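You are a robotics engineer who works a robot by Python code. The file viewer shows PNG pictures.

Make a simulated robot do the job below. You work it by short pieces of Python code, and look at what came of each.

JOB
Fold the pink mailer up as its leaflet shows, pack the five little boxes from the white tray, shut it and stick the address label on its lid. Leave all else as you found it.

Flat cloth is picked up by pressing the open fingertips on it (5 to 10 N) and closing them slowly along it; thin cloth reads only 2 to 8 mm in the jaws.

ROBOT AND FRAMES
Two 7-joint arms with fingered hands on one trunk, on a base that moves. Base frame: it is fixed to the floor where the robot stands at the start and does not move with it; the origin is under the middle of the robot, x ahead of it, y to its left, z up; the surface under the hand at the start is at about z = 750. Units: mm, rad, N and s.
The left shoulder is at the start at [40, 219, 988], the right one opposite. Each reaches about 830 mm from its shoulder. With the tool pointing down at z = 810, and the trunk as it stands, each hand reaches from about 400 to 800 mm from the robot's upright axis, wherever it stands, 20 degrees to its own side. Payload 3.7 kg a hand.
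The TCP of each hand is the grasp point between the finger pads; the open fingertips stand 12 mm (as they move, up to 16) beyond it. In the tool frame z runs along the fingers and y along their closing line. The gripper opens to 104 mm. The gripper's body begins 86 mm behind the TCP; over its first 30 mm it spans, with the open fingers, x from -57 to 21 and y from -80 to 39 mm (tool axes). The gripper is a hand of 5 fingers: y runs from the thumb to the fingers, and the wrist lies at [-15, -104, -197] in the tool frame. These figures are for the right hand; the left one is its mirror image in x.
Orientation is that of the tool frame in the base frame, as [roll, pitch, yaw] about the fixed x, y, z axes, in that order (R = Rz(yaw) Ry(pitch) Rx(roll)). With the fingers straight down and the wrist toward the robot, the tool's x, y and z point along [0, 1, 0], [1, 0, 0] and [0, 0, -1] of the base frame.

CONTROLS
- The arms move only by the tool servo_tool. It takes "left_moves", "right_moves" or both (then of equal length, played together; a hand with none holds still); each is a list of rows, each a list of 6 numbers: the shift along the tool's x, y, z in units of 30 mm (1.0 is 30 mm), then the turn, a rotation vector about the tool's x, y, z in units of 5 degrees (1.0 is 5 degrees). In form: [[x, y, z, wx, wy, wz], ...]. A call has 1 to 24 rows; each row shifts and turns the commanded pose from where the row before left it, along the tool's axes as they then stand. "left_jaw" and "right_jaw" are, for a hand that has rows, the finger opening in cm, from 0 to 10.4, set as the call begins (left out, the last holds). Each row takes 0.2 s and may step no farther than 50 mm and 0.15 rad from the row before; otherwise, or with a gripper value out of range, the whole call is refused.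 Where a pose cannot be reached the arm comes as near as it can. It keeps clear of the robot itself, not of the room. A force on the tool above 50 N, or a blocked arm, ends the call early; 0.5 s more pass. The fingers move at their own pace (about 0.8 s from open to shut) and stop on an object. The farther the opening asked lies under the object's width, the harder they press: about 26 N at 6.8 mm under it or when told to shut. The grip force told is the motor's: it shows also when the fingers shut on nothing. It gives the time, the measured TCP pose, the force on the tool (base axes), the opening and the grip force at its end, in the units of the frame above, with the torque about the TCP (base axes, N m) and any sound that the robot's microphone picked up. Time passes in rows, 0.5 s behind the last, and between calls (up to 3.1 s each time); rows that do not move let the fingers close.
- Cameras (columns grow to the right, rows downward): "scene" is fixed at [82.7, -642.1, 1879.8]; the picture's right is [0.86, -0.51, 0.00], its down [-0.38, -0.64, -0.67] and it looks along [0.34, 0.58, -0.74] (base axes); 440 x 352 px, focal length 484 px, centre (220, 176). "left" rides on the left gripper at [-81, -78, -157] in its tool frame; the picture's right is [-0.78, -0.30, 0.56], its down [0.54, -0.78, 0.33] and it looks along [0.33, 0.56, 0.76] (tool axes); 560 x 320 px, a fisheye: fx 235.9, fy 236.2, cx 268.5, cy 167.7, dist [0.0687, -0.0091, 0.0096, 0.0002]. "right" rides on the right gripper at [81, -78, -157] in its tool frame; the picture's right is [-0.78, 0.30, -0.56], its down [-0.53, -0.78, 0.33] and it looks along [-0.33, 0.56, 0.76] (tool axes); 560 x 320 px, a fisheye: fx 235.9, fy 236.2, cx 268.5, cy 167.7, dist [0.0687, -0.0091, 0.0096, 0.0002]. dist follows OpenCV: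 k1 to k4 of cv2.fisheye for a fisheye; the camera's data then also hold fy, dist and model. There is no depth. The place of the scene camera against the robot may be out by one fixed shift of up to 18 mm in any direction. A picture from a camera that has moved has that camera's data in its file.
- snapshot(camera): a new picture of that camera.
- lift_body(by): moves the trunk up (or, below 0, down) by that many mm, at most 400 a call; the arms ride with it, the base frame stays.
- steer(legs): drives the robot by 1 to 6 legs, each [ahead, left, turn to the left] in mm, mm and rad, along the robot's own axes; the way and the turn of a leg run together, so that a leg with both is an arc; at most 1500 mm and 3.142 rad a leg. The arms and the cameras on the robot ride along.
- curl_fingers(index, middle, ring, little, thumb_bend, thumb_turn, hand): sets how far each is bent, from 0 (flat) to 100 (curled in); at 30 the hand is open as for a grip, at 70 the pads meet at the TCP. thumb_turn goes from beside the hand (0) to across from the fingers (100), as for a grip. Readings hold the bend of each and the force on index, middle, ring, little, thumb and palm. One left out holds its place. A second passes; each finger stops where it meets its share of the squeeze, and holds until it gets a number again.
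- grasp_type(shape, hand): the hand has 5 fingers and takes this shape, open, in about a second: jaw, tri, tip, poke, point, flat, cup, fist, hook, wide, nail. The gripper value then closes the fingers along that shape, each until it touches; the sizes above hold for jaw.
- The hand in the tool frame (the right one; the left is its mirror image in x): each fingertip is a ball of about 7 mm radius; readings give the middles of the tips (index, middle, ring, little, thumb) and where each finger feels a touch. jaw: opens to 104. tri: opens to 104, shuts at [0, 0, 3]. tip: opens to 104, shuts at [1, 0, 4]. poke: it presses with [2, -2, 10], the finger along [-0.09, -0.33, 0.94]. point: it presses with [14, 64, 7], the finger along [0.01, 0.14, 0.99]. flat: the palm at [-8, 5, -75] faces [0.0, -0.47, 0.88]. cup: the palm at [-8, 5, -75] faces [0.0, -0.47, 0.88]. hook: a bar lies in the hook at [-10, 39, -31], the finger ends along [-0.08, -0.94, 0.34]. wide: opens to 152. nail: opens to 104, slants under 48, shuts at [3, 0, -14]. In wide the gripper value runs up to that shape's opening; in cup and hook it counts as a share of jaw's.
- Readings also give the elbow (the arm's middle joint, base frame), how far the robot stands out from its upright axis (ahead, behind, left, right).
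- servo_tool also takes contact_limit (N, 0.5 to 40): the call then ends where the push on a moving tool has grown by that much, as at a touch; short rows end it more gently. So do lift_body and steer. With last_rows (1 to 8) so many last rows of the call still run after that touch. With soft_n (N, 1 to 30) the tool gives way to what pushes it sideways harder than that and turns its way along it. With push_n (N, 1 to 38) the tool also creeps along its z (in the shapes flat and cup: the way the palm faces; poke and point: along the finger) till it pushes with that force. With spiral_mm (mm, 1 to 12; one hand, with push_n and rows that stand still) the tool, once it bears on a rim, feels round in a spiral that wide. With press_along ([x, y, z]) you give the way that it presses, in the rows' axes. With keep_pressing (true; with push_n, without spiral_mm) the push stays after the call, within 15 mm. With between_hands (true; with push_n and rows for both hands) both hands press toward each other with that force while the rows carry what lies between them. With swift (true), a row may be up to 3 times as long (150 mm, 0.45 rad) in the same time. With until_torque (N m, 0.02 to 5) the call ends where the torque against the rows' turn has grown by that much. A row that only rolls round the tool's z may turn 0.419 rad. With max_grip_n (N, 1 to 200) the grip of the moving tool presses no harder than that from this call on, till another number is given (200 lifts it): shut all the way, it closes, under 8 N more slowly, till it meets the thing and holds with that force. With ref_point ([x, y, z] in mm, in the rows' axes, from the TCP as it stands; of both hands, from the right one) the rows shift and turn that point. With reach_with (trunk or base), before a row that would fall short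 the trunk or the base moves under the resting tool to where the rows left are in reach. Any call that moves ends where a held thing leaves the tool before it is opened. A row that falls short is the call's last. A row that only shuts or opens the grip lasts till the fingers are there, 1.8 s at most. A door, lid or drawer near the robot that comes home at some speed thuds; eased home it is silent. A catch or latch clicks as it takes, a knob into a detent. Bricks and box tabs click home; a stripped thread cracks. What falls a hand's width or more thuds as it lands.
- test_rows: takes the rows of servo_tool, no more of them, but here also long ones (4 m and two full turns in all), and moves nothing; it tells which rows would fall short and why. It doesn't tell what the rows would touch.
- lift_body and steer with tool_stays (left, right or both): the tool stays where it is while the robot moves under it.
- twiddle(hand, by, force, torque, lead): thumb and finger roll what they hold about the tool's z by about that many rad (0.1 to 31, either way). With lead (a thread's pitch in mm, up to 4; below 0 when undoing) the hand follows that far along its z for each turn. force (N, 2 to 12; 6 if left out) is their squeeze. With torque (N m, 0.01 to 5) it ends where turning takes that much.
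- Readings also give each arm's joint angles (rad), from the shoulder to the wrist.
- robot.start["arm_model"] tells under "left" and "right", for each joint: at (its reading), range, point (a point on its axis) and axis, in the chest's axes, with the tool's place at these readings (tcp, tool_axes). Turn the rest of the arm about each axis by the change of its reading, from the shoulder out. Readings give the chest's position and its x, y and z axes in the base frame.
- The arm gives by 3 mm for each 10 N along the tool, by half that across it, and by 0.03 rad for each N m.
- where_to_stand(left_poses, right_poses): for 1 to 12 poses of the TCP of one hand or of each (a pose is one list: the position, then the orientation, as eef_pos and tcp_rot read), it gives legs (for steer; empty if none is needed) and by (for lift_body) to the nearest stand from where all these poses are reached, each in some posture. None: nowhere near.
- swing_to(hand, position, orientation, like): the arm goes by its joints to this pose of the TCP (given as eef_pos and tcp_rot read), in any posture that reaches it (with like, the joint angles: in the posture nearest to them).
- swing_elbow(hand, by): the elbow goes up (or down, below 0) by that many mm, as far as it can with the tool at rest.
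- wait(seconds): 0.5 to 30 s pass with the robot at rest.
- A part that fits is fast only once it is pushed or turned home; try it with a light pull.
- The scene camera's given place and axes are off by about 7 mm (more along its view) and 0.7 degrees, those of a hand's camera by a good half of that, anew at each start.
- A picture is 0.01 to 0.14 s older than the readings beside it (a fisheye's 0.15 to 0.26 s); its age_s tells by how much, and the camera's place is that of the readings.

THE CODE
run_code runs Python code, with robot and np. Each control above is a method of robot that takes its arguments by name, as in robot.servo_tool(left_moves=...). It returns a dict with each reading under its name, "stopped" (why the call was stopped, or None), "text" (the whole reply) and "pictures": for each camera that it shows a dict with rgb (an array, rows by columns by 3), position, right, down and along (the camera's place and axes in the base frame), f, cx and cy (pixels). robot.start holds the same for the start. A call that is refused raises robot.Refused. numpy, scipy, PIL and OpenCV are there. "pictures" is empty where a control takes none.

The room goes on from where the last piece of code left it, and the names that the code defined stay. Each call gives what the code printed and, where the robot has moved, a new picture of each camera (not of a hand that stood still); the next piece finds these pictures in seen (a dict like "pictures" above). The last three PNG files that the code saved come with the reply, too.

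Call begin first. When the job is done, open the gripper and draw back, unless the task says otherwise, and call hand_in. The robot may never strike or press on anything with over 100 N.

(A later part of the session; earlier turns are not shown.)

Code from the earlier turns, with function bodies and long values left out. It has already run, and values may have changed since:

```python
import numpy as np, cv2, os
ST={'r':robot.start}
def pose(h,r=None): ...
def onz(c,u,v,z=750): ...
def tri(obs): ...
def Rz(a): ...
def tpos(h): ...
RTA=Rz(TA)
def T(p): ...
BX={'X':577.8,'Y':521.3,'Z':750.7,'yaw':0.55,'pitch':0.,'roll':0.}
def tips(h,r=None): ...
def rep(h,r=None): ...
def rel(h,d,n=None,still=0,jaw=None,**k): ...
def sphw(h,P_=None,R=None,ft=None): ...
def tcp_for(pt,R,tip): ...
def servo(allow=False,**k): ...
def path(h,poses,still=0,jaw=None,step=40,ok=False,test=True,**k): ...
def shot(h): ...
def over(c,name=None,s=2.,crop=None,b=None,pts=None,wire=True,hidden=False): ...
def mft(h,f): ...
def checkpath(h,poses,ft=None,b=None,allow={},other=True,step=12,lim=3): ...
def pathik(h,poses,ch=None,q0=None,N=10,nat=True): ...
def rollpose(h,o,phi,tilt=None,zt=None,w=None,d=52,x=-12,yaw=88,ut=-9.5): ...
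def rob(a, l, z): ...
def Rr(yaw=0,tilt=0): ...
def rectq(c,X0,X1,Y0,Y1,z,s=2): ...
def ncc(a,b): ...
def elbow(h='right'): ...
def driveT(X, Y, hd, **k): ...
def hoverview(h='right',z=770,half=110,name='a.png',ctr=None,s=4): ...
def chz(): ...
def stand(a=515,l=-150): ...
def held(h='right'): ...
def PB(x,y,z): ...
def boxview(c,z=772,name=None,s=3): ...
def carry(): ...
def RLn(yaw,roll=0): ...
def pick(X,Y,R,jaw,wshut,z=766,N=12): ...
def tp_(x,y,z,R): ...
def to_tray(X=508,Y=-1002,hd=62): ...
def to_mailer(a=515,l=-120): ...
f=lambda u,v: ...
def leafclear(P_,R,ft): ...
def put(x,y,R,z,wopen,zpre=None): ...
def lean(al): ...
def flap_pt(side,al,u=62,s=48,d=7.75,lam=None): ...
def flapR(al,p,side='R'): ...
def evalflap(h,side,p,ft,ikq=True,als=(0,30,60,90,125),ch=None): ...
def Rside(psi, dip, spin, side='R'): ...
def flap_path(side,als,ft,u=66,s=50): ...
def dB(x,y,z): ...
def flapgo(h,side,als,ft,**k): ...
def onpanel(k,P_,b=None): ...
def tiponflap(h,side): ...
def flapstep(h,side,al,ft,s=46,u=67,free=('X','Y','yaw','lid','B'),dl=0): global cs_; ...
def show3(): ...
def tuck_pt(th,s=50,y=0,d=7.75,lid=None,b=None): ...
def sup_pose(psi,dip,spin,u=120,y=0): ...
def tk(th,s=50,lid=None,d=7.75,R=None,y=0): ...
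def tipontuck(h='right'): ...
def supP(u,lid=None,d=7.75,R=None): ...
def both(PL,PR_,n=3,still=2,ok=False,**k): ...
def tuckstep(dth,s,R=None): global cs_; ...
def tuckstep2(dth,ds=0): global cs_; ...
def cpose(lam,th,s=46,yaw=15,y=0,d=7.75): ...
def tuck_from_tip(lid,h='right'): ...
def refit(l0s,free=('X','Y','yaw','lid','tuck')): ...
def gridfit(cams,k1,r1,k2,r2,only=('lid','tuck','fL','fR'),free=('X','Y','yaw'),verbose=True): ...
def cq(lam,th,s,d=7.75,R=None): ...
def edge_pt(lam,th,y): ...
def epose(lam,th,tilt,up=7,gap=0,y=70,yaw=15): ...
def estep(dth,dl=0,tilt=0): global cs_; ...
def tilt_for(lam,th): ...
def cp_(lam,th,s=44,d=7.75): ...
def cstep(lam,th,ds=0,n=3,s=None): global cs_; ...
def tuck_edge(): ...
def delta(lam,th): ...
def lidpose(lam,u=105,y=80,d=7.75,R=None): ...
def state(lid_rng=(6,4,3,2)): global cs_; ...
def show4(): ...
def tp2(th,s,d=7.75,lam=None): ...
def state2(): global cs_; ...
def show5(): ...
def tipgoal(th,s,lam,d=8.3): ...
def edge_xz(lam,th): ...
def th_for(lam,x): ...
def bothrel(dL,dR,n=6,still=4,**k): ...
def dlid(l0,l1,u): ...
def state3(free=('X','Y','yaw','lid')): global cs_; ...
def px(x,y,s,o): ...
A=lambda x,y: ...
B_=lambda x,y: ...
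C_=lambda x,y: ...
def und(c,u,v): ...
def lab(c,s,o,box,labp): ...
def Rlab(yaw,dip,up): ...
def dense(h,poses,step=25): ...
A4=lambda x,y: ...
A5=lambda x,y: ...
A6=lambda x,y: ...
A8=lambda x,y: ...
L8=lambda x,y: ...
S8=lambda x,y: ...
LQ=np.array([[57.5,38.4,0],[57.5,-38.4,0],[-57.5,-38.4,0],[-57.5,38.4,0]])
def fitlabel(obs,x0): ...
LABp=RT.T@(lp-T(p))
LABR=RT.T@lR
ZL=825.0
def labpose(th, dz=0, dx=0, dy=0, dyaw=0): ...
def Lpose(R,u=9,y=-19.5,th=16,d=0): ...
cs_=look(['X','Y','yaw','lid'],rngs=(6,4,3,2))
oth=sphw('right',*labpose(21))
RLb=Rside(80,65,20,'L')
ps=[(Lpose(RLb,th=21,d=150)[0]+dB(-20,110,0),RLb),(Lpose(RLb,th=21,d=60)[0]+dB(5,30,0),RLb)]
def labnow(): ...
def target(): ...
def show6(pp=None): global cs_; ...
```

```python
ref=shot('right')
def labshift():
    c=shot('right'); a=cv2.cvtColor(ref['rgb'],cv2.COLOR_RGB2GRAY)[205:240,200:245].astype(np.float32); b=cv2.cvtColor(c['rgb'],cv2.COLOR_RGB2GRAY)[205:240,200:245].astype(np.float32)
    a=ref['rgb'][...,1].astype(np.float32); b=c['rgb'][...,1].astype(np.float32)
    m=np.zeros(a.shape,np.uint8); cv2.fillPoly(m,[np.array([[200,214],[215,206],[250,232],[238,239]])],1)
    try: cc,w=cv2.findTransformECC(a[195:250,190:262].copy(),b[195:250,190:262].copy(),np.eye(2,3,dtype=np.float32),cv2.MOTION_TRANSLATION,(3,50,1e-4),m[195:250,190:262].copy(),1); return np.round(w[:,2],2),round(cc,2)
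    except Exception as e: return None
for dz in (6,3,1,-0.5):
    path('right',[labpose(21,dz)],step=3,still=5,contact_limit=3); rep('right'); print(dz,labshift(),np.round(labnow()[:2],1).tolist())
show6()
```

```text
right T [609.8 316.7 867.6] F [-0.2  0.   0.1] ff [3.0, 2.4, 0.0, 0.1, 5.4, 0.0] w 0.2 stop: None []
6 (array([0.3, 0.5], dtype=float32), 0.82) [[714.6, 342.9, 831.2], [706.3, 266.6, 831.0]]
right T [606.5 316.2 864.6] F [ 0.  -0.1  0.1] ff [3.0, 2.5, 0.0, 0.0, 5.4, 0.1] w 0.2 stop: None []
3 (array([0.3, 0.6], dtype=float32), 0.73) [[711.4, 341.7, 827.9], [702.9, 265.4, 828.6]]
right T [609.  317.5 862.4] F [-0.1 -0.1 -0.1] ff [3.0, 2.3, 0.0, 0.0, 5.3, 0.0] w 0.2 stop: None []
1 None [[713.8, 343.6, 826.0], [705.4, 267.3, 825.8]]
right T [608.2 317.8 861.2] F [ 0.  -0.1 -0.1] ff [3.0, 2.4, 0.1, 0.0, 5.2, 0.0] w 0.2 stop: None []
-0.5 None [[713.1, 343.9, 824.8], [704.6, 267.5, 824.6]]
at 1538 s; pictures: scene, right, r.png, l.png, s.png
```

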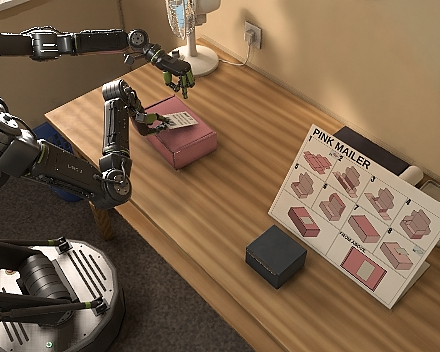

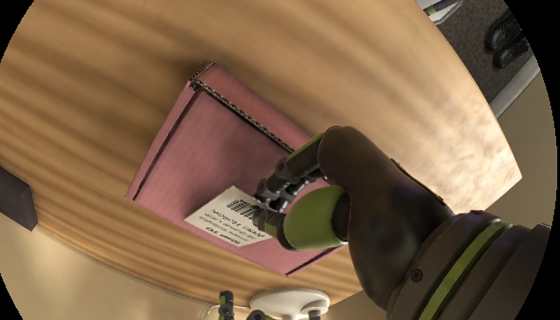

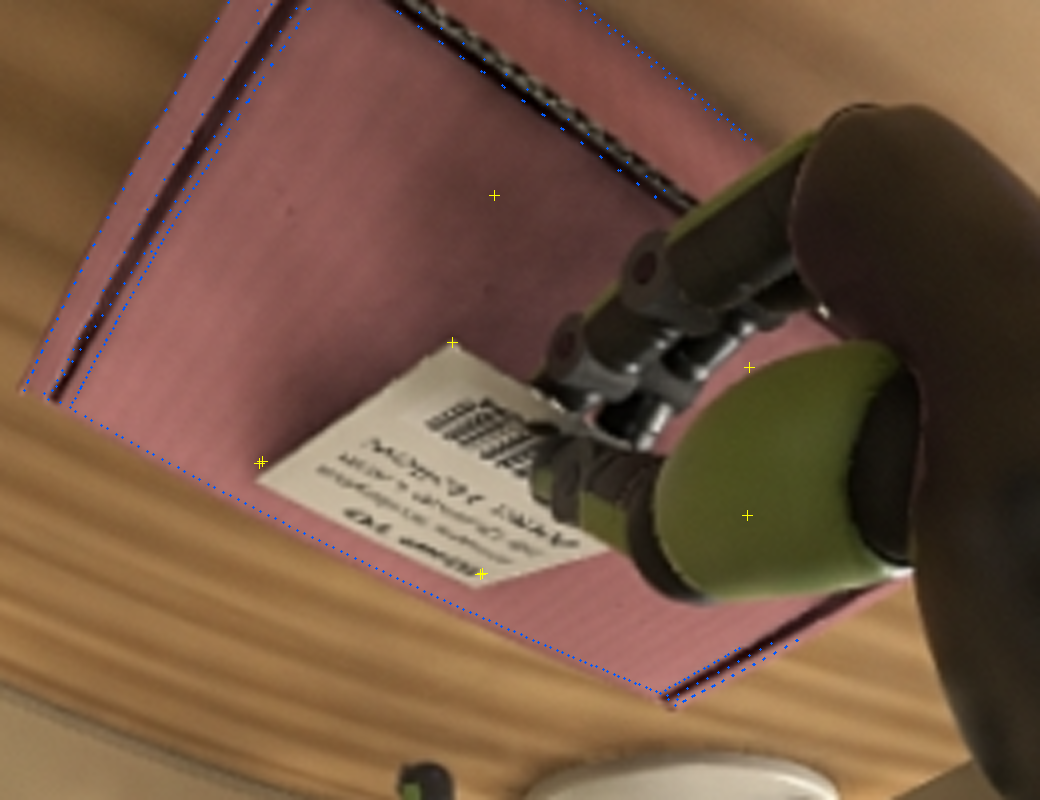

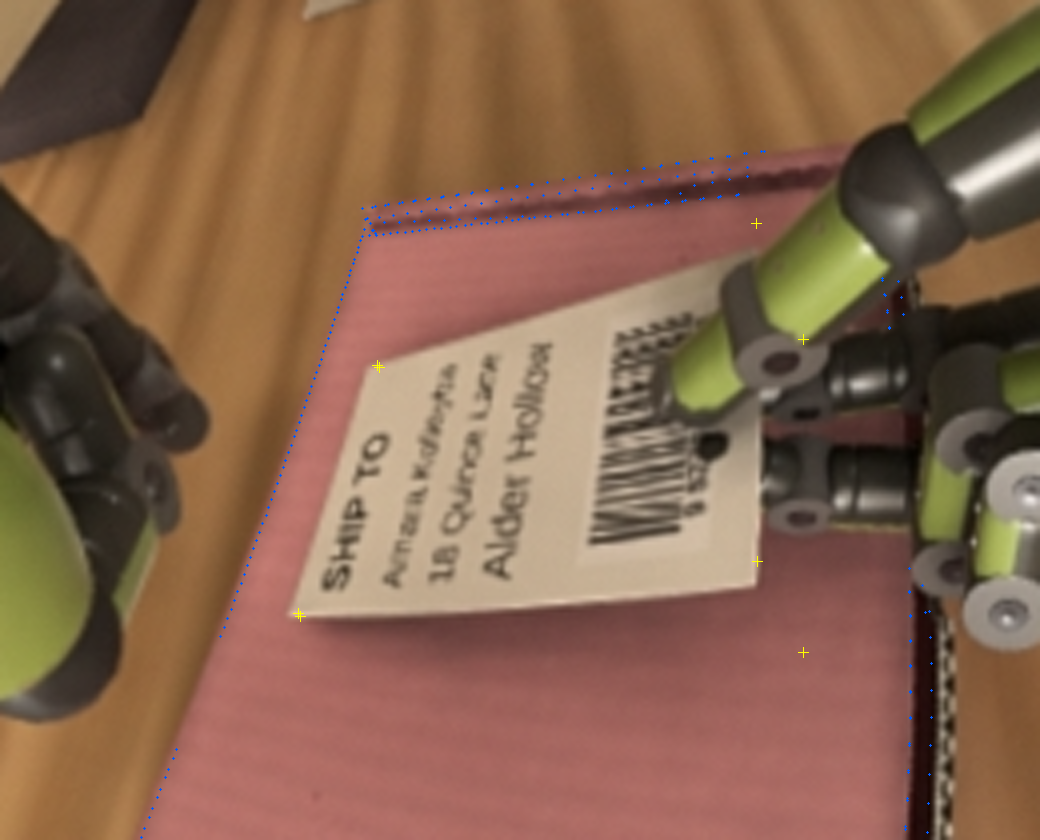

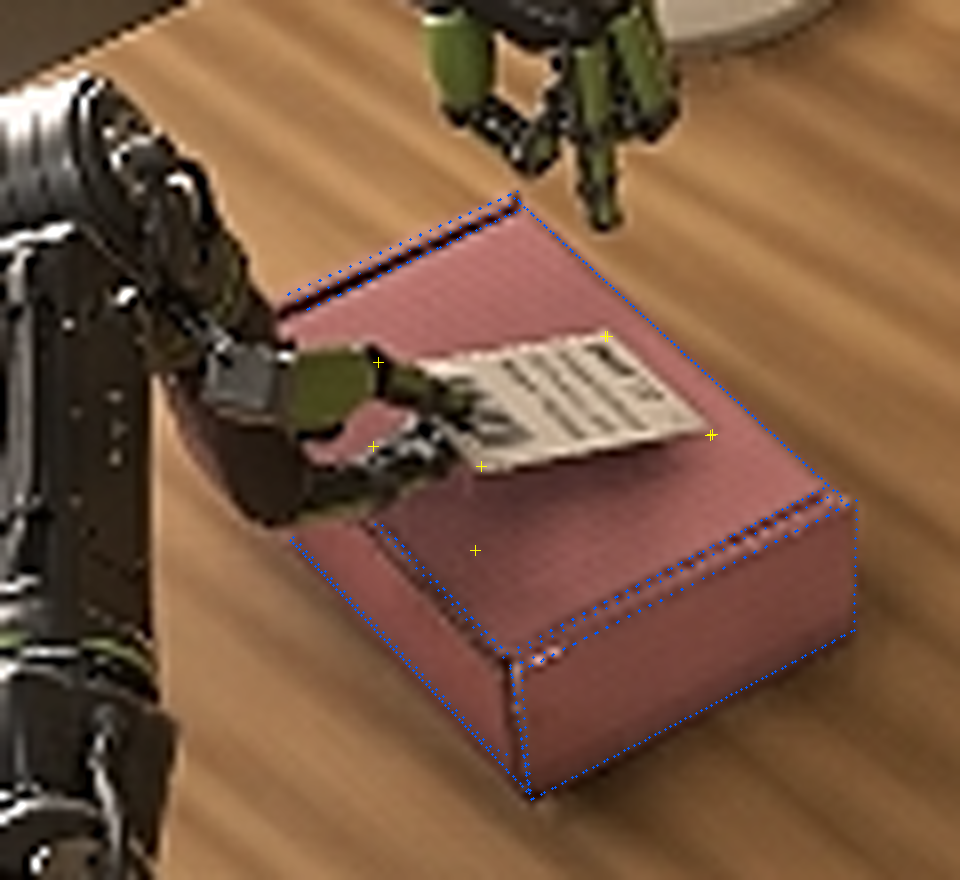

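```python
toB=lambda P:np.round(Rz(-BX['yaw'])@(np.array(P)-PB(0,0,0)),1)
Rr_=lambda x,y:(cs_[0],)+px(x,y,4,(120,100)); Ll_=lambda x,y:(cs_[1],)+px(x,y,4,(230,110)); Ss_=lambda x,y:(cs_[2],)+px(x,y,8,(110,70))
for nm,o in (('far-left',[Rr_(476,588),Ll_(289,614),Ss_(607,330)]),('far-right',[Rr_(256,481),Ll_(368,367),Ss_(710,430)])):
    p,e=tri(o); print(nm,toB(T(p)),np.round(e,1),[toB(T(onz(*a,827.5))).tolist() for a in o])
print('back edge L',[toB(T(onz(*Ll_(*a),827.5))).tolist() for a in [(133,838),(222,630),(300,400),(360,235)]])
print('back edge R',[toB(T(onz(*Rr_(*a),827.5))).tolist() for a in [(70,412),(260,515),(470,615),(655,698)]])
print('front gap L',[toB(T(onz(*Ll_(*a),826))).tolist() for a in [(912,600),(910,800)]])
print('right gap L',[toB(T(onz(*Ll_(*a),826))).tolist() for a in [(400,228),(700,197)]])
print('right gap R',[toB(T(onz(*Rr_(*a),826))).tolist() for a in [(70,380),(200,170)]], 'left gap R',[toB(T(onz(*Rr_(*a),826))).tolist() for a in [(680,682),(830,600)]])
```

```text
far-left [ 58.8  19.8 828.1] [1.1 0.8 0.2] [[61.5, 20.2, 827.5], [58.5, 20.2, 827.5], [58.3, 20.1, 827.5]]
far-right [ 58.7 -56.3 827.8] [1.8 0.6 0.6] [[62.4, -56.0, 827.5], [58.8, -55.6, 827.5], [56.7, -57.4, 827.5]]
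back edge L [[77.3, 82.3, 827.5], [75.7, 27.0, 827.5], [77.6, -44.5, 827.5], [76.2, -110.4, 827.5]]
back edge R [[76.1, -110.9, 827.5], [76.2, -48.2, 827.5], [75.9, 27.7, 827.5], [78.5, 110.6, 827.5]]
front gap L [[-78.4, 8.4, 826.0], [-78.5, 46.9, 826.0]]
right gap L [[63.0, -112.9, 826.0], [-32.0, -109.7, 826.0]]
right gap R [[65.1, -115.1, 826.0], [-21.9, -112.5, 826.0]] left gap R [[65.8, 111.2, 826.0], [-3.5, 112.3, 826.0]]
at 1538 s; pictures: none, as the robot has not moved
```

```python
rel('right',dB(-2,-1.5,0.8),n=2,still=3); rep('right'); print([toB(a).tolist() for a in labnow()[:2]])
ZL=827.5
ftl=np.array(ST['r']['left_fingertips'][0])
def Lp(x,y,z,R=None): R=RLb if R is None else R; return (tcp_for(PB(x,y,z),R,ftl),R)
ps=[Lp(47.5,-18,862),Lp(47.5,-18,846)]
print(checkpath('left',ps,lim=8))
path('left',ps,step=12,still=4); rep('left'); print(toB(tips('left')[0]))
r=rel('left',(0,0,-10),n=10,still=3,contact_limit=1.0); rep('left'); rep('right'); print(toB(tips('left')[0]))
show6(list(target()))
```

```text
right T [609.2 316.2 862. ] F [0.1 0.  0. ] ff [3.0, 2.3, 0.0, 0.0, 5.2, 0.1] w 0.2 stop: None []
[[58.1, 18.0, 825.6], [58.0, -58.8, 825.4]]
(13.172533545736172, 'lid', 'index3', 1, 2, 2)
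left T [703.8 311.9 846.6] F [-0.1 -0.1 -0. ] ff [0.1, 0.1, 0.0, 0.1, 0.0, 0.0] w 0.0 stop: None []
[ 48.5 -15.8 844.3]
left T [701.8 310.7 840.6] F [-0.4 -0.2  0.6] ff [0.6, 0.0, 0.0, 0.0, 0.0, 0.0] w 0.0 stop: stopped in row 10 (left hand): the force on the tool changed by as much as was asked; the commanded pose now lies on the row's line, as far along as the tool got []
right T [609.2 316.2 862. ] F [-0.6  0.2 -0.7] ff [3.2, 2.0, 0.1, 0.0, 5.1, 0.1] w 0.2 stop: stopped in row 10 (left hand): the force on the tool changed by as much as was asked; the commanded pose now lies on the row's line, as far along as the tool got []
[ 48.8 -17.4 838. ]
at 1543 s; pictures: scene, left, r.png, l.png, s.png
```

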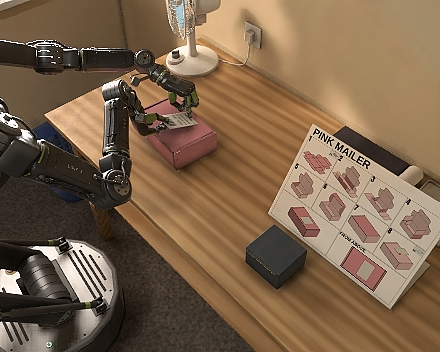

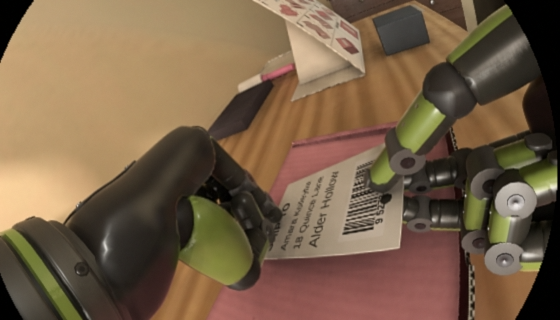

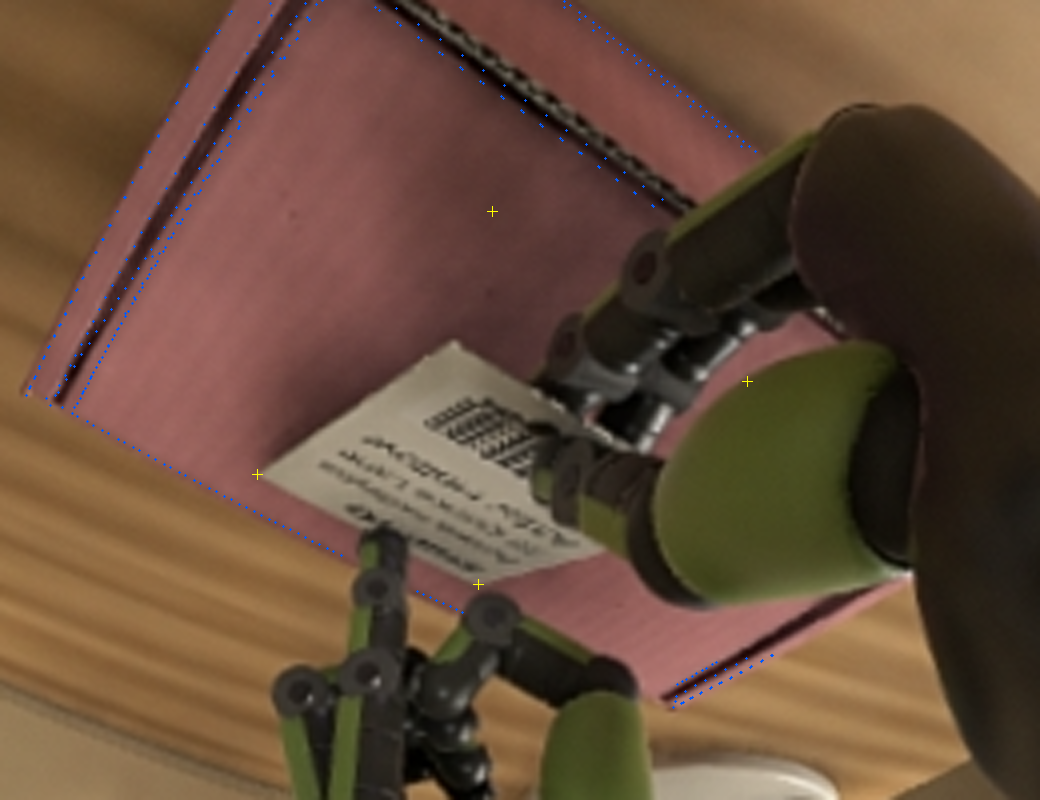

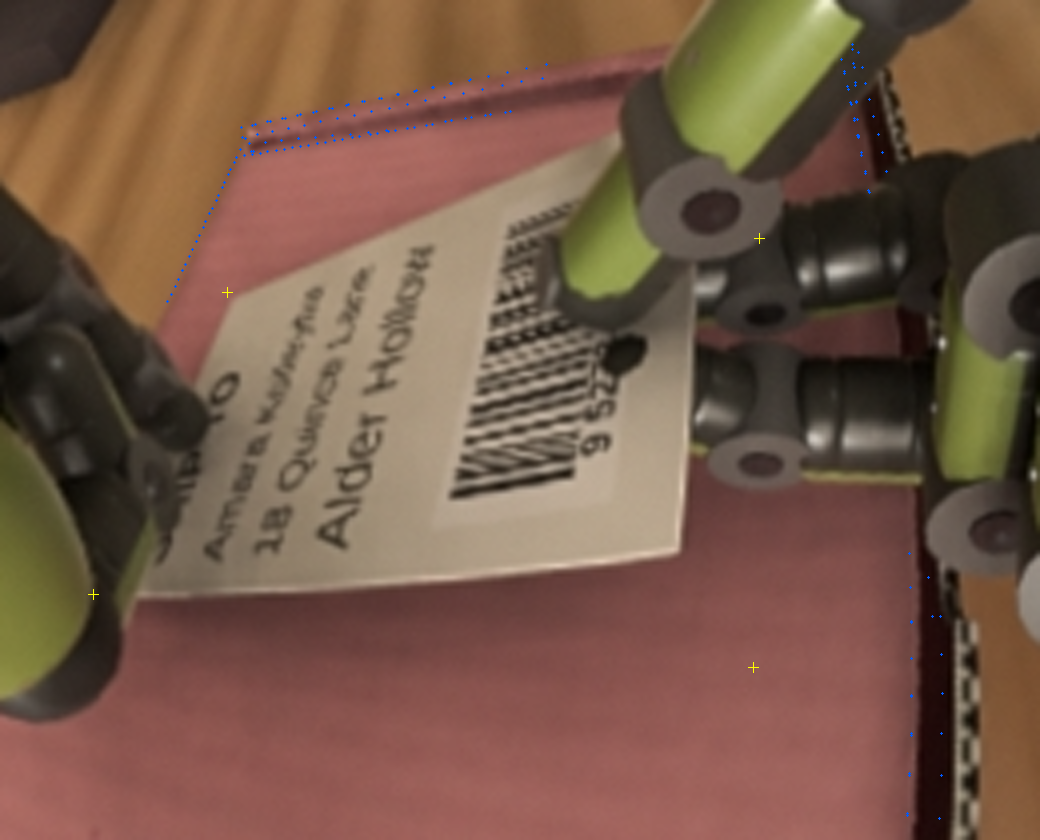

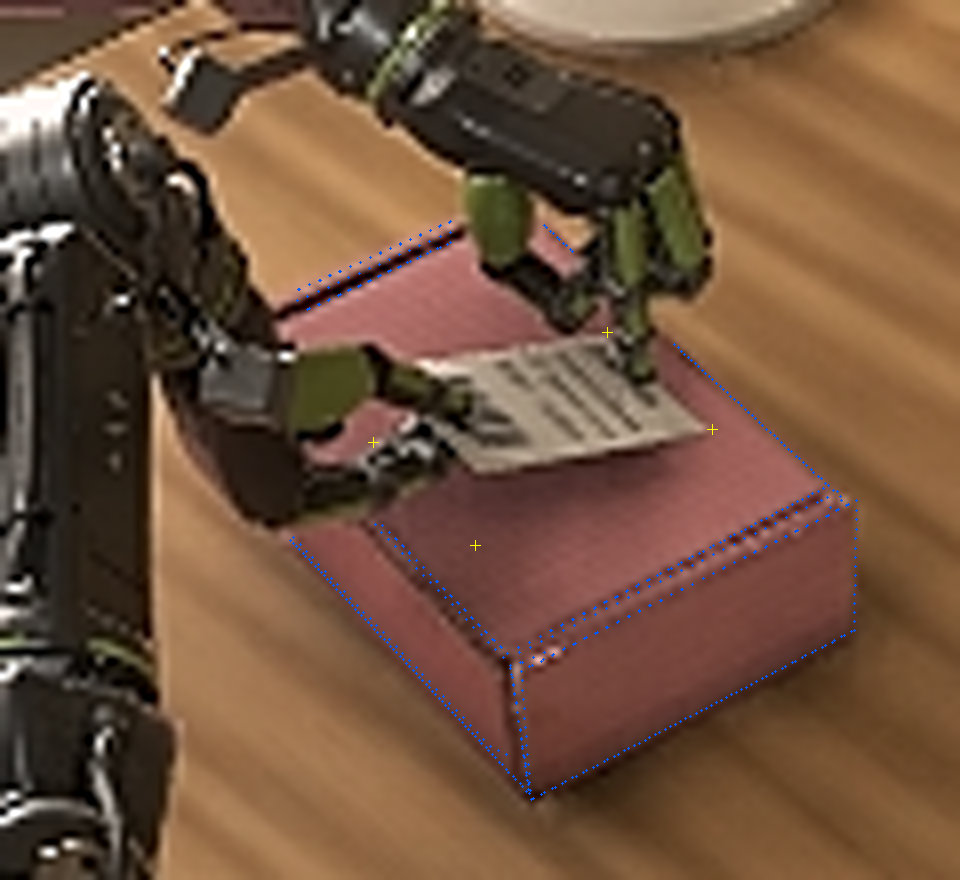

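```python
pL,RL_=pose('left'); down=(RL_.T@np.array([0,0,-1.])).tolist(); print(down)
r=servo(left_moves=[[0]*6]*6,push_n=2.0,keep_pressing=True,press_along=down); rep('left'); print(toB(tips('left')[0])); print([l for l in r['text'].split('\n') if 'push' in l or 'press' in l])
r=servo(right_moves=[[0]*6]*6,right_jaw=0.8); rep('right'); rep('left'); print(toB(tips('left')[0]),[toB(t).tolist() for t in tips('right')[[0,1,4]]])
show6(list(target()))
```

```text
[0.14647115121816714, -0.39847272159079944, 0.9054091296253015]
left T [702.7 312.1 839. ] F [0.  0.2 1.6] ff [2.2, 0.1, 0.0, 0.0, 0.0, 0.0] w 0.0 stop: None []
[ 49.6 -15.9 836.4]
['left_still pressing with: 2']
right T [609.1 316.3 862.1] F [-0.1  0.1 -0.2] ff [0.2, 0.0, 0.0, 0.0, 0.0, 0.0] w 5.6 stop: None []
left T [702.7 312.1 838.8] F [-0.   0.1  2. ] ff [1.9, 0.0, 0.0, 0.1, 0.0, 0.0] w 0.0 stop: None []
[ 49.6 -15.9 836.2] [[-43.7, -28.2, 850.6], [-44.8, -10.0, 851.0], [-37.0, -19.8, 871.1]]
at 1547 s; pictures: scene, right, r.png, l.png, s.png
```

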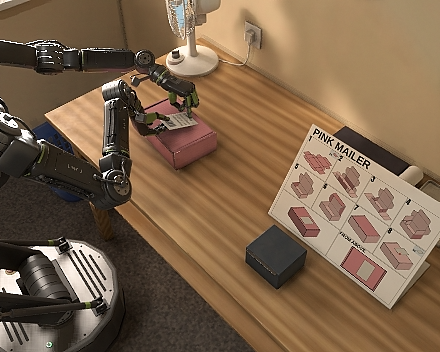

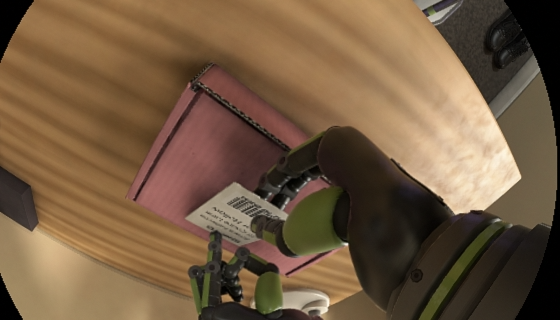

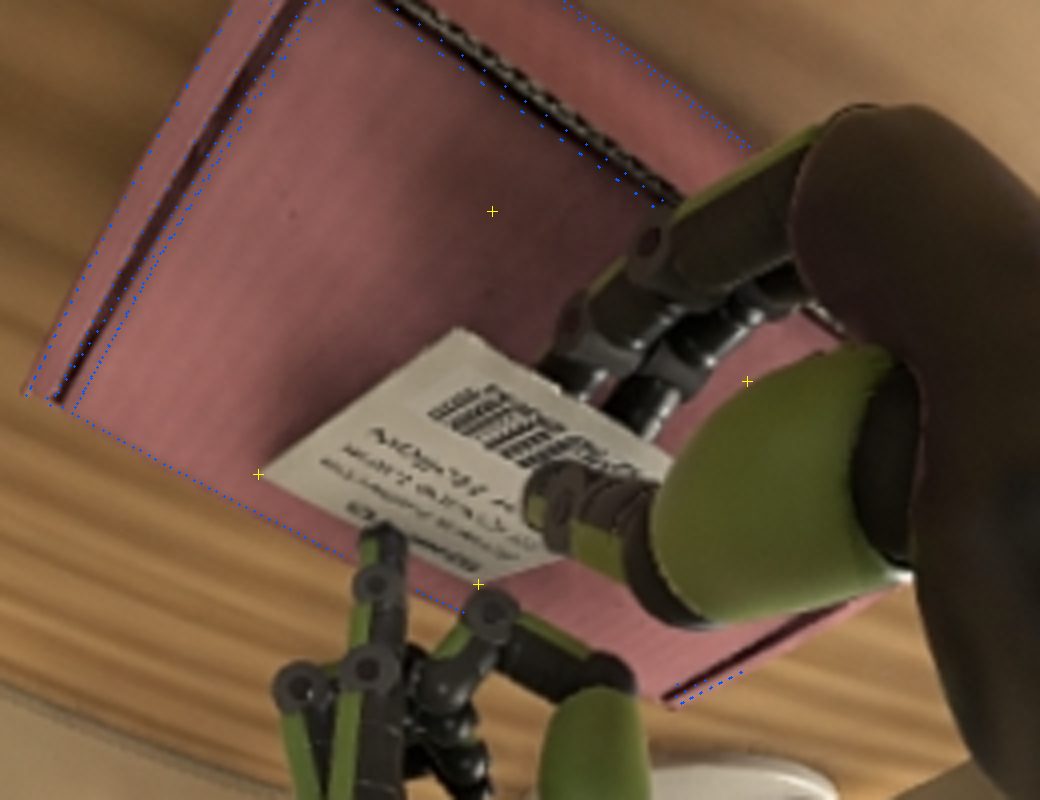

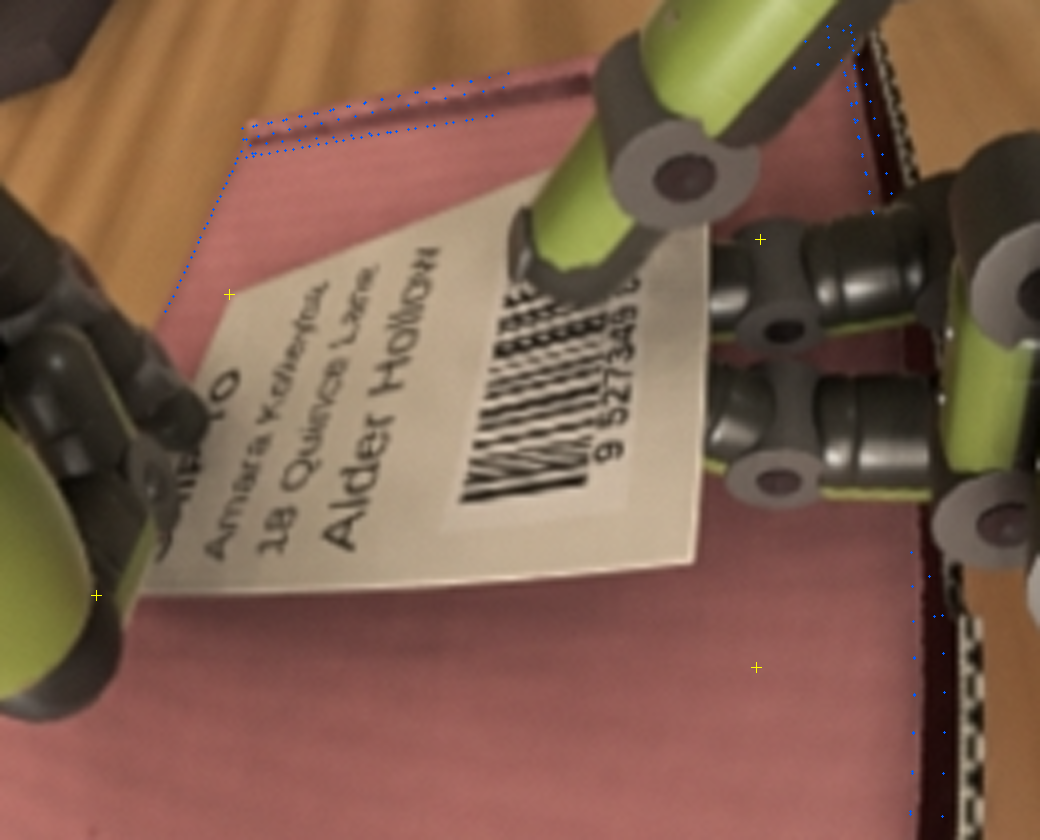

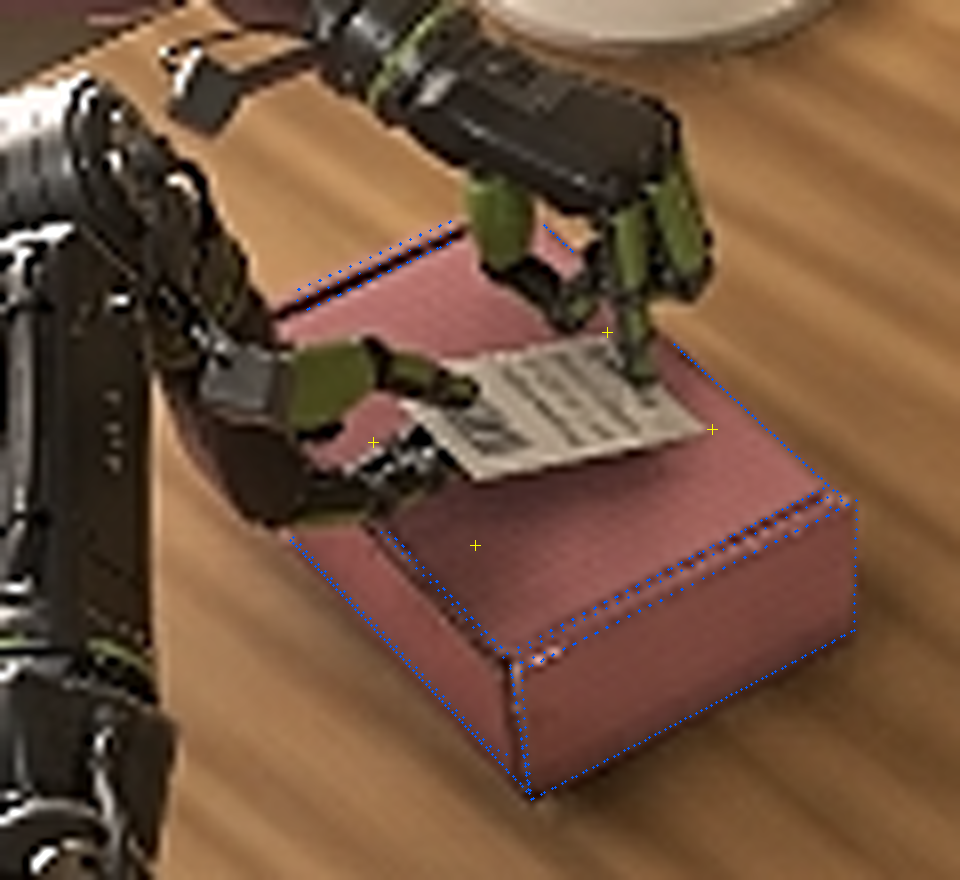

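```python
r=rel('right',dB(-14,0,-1),n=8,still=2); rep('right'); rep('left')
r=rel('right',dB(-20,0,0),n=10,still=6); rep('right'); rep('left'); print(toB(tips('left')[0]))
show6(list(target()))
```

```text
right T [592.9 317.3 860.5] F [ 0.2  0.3 -0.2] ff [0.0, 0.1, 0.0, 0.1, 0.0, 0.0] w 5.8 stop: None []
left T [702.7 312.1 838.5] F [0.3 0.4 1.1] ff [1.2, 0.1, 0.1, 0.0, 0.1, 0.0] w 0.0 stop: None []
right T [574.  319.6 862.4] F [-0.3 -0.2  0.1] ff [0.1, 0.0, 0.0, 0.0, 0.0, 0.1] w 7.1 stop: None []
left T [703.3 310.3 836.3] F [0.3 0.5 2.1] ff [1.8, 0.0, 0.0, 0.1, 0.1, 0.0] w 0.0 stop: None []
[ 50.4 -17.6 833.7]
at 1552 s; pictures: scene, right, r.png, l.png, s.png
```

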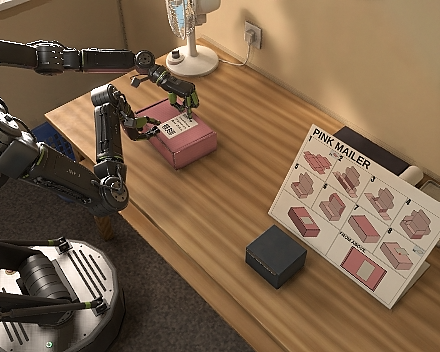

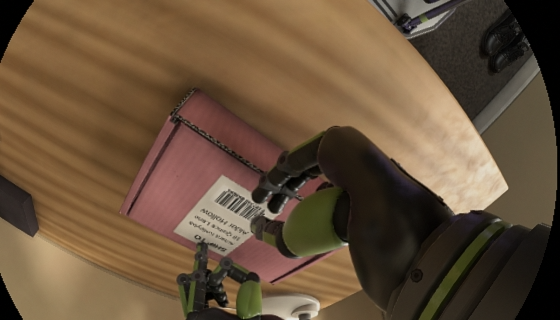

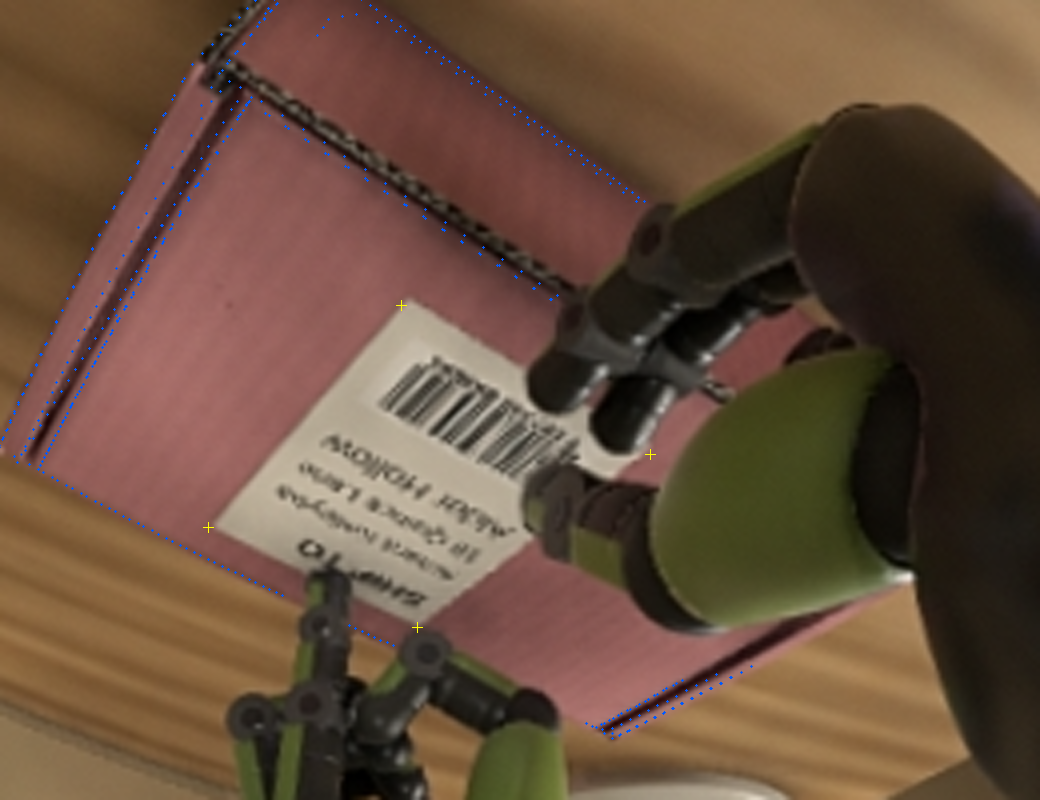

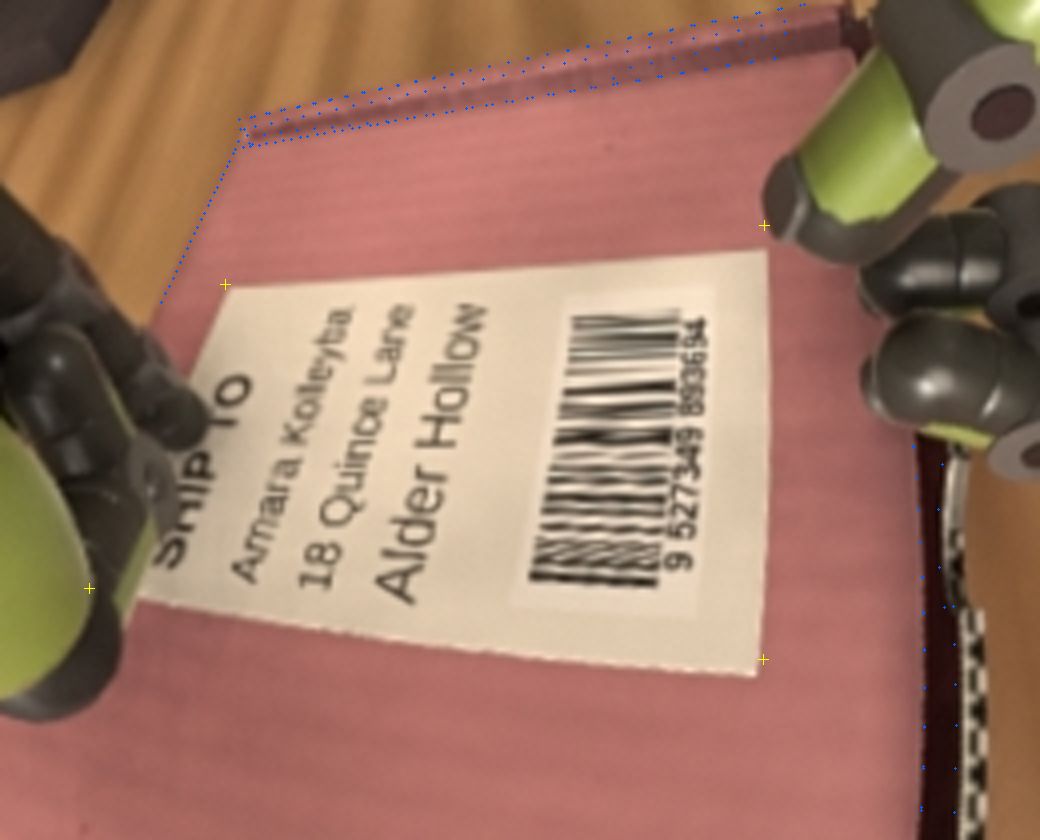

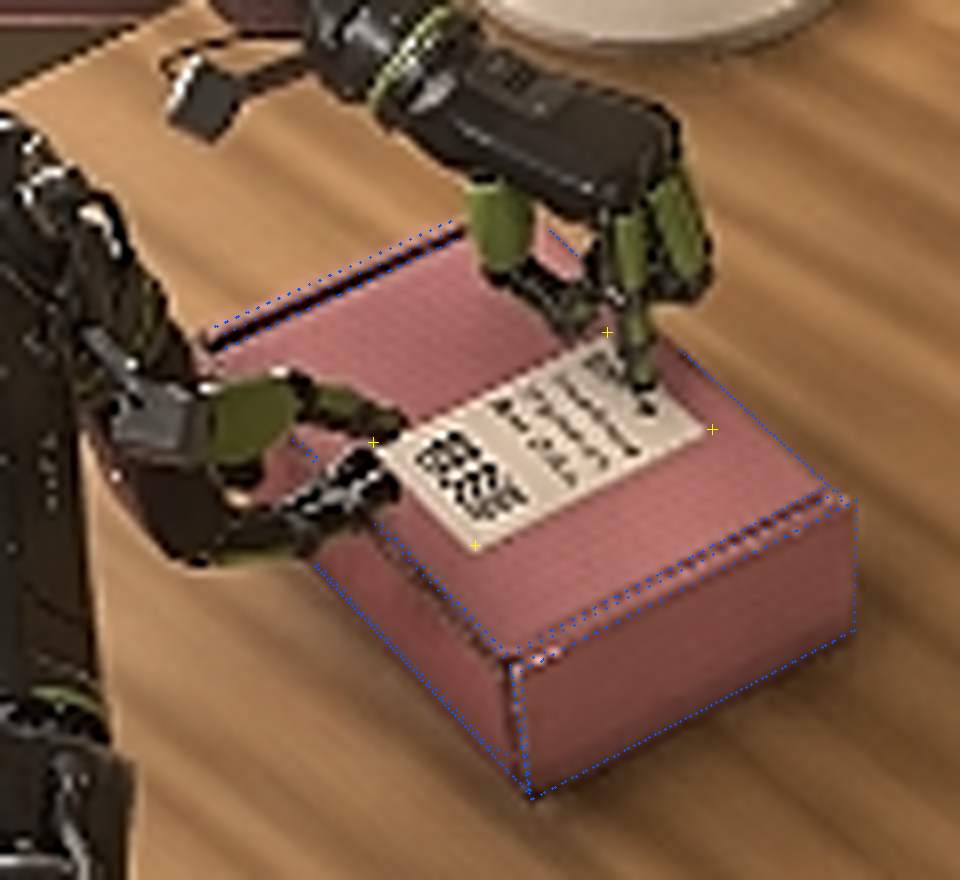

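```python
Rn=pose('right')[1]
ps=[(tpos('right')+dB(-10,-10,25),Rn),(tpos('right')+dB(10,-210,45),Rn)]
print(checkpath('right',ps,lim=5),pathik('right',dense('right',ps),q0=ST['r']['right_joint angles']))
path('right',ps,step=20,still=1); rep('right')
def pressat(N=8,rows=10):
    pL,RL_=pose('left'); down=(RL_.T@np.array([0,0,-1.])).tolist()
    r=servo(left_moves=[[0]*6]*rows,push_n=N,press_along=down); rep('left'); print('  tip',toB(tips('left')[0])); return r
r=pressat(8); print(r['text'][-500:])
rel('left',(0,0,14),n=3,still=3)
show6(list(target()))
```

```text
(23.943492899039743, 'F', 'middle3', 0, 1, 3) (0.26, [0.6, 0.29, -0.92, 1.92, 0.27, -1.7, -2.16], [0.48, 0.81, -0.55, 2.04, 0.68, -1.49, -2.42])
right T [559.9 109.7 907.4] F [0.5 0.6 0.1] ff [0.1, 0.0, 0.1, 0.0, 0.1, 0.0] w 7.1 stop: None []
left T [702.2 311.9 836.2] F [-2.4  1.6  7.2] ff [7.6, 0.0, 0.0, 0.1, 0.1, 0.0] w 0.0 stop: None []
  tip [ 49.6 -17.9 834.1]
7, -7.3, -55.7], [-36.2, -8.4, -61.8], [0.1, -11.4, 3.0]]
right_joint angles: [0.489, 0.819, -0.557, 2.046, 0.688, -1.492, -2.419]
right_elbow: [189.1, 18.9, 995.5]
left joints allow a turn about the tool's z of: [0.175, -0.175]
trunk travel left (down, up): [-427.0, 45.0]
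robot x, y, heading: [-18.2, 444.5, 0.097]
stands out: [690.0, 326.0, 313.0, 523.0]
chest position: [-14.2, 444.2, 1188.7]
chest axes: [[0.9952, 0.098, -0.001], [-0.098, 0.9952, 0.0007], [0.0011, -0.0006, 1.0]]
stops so far: 1
at 1560 s; pictures: scene, right, left, r.png, l.png, s.png
```

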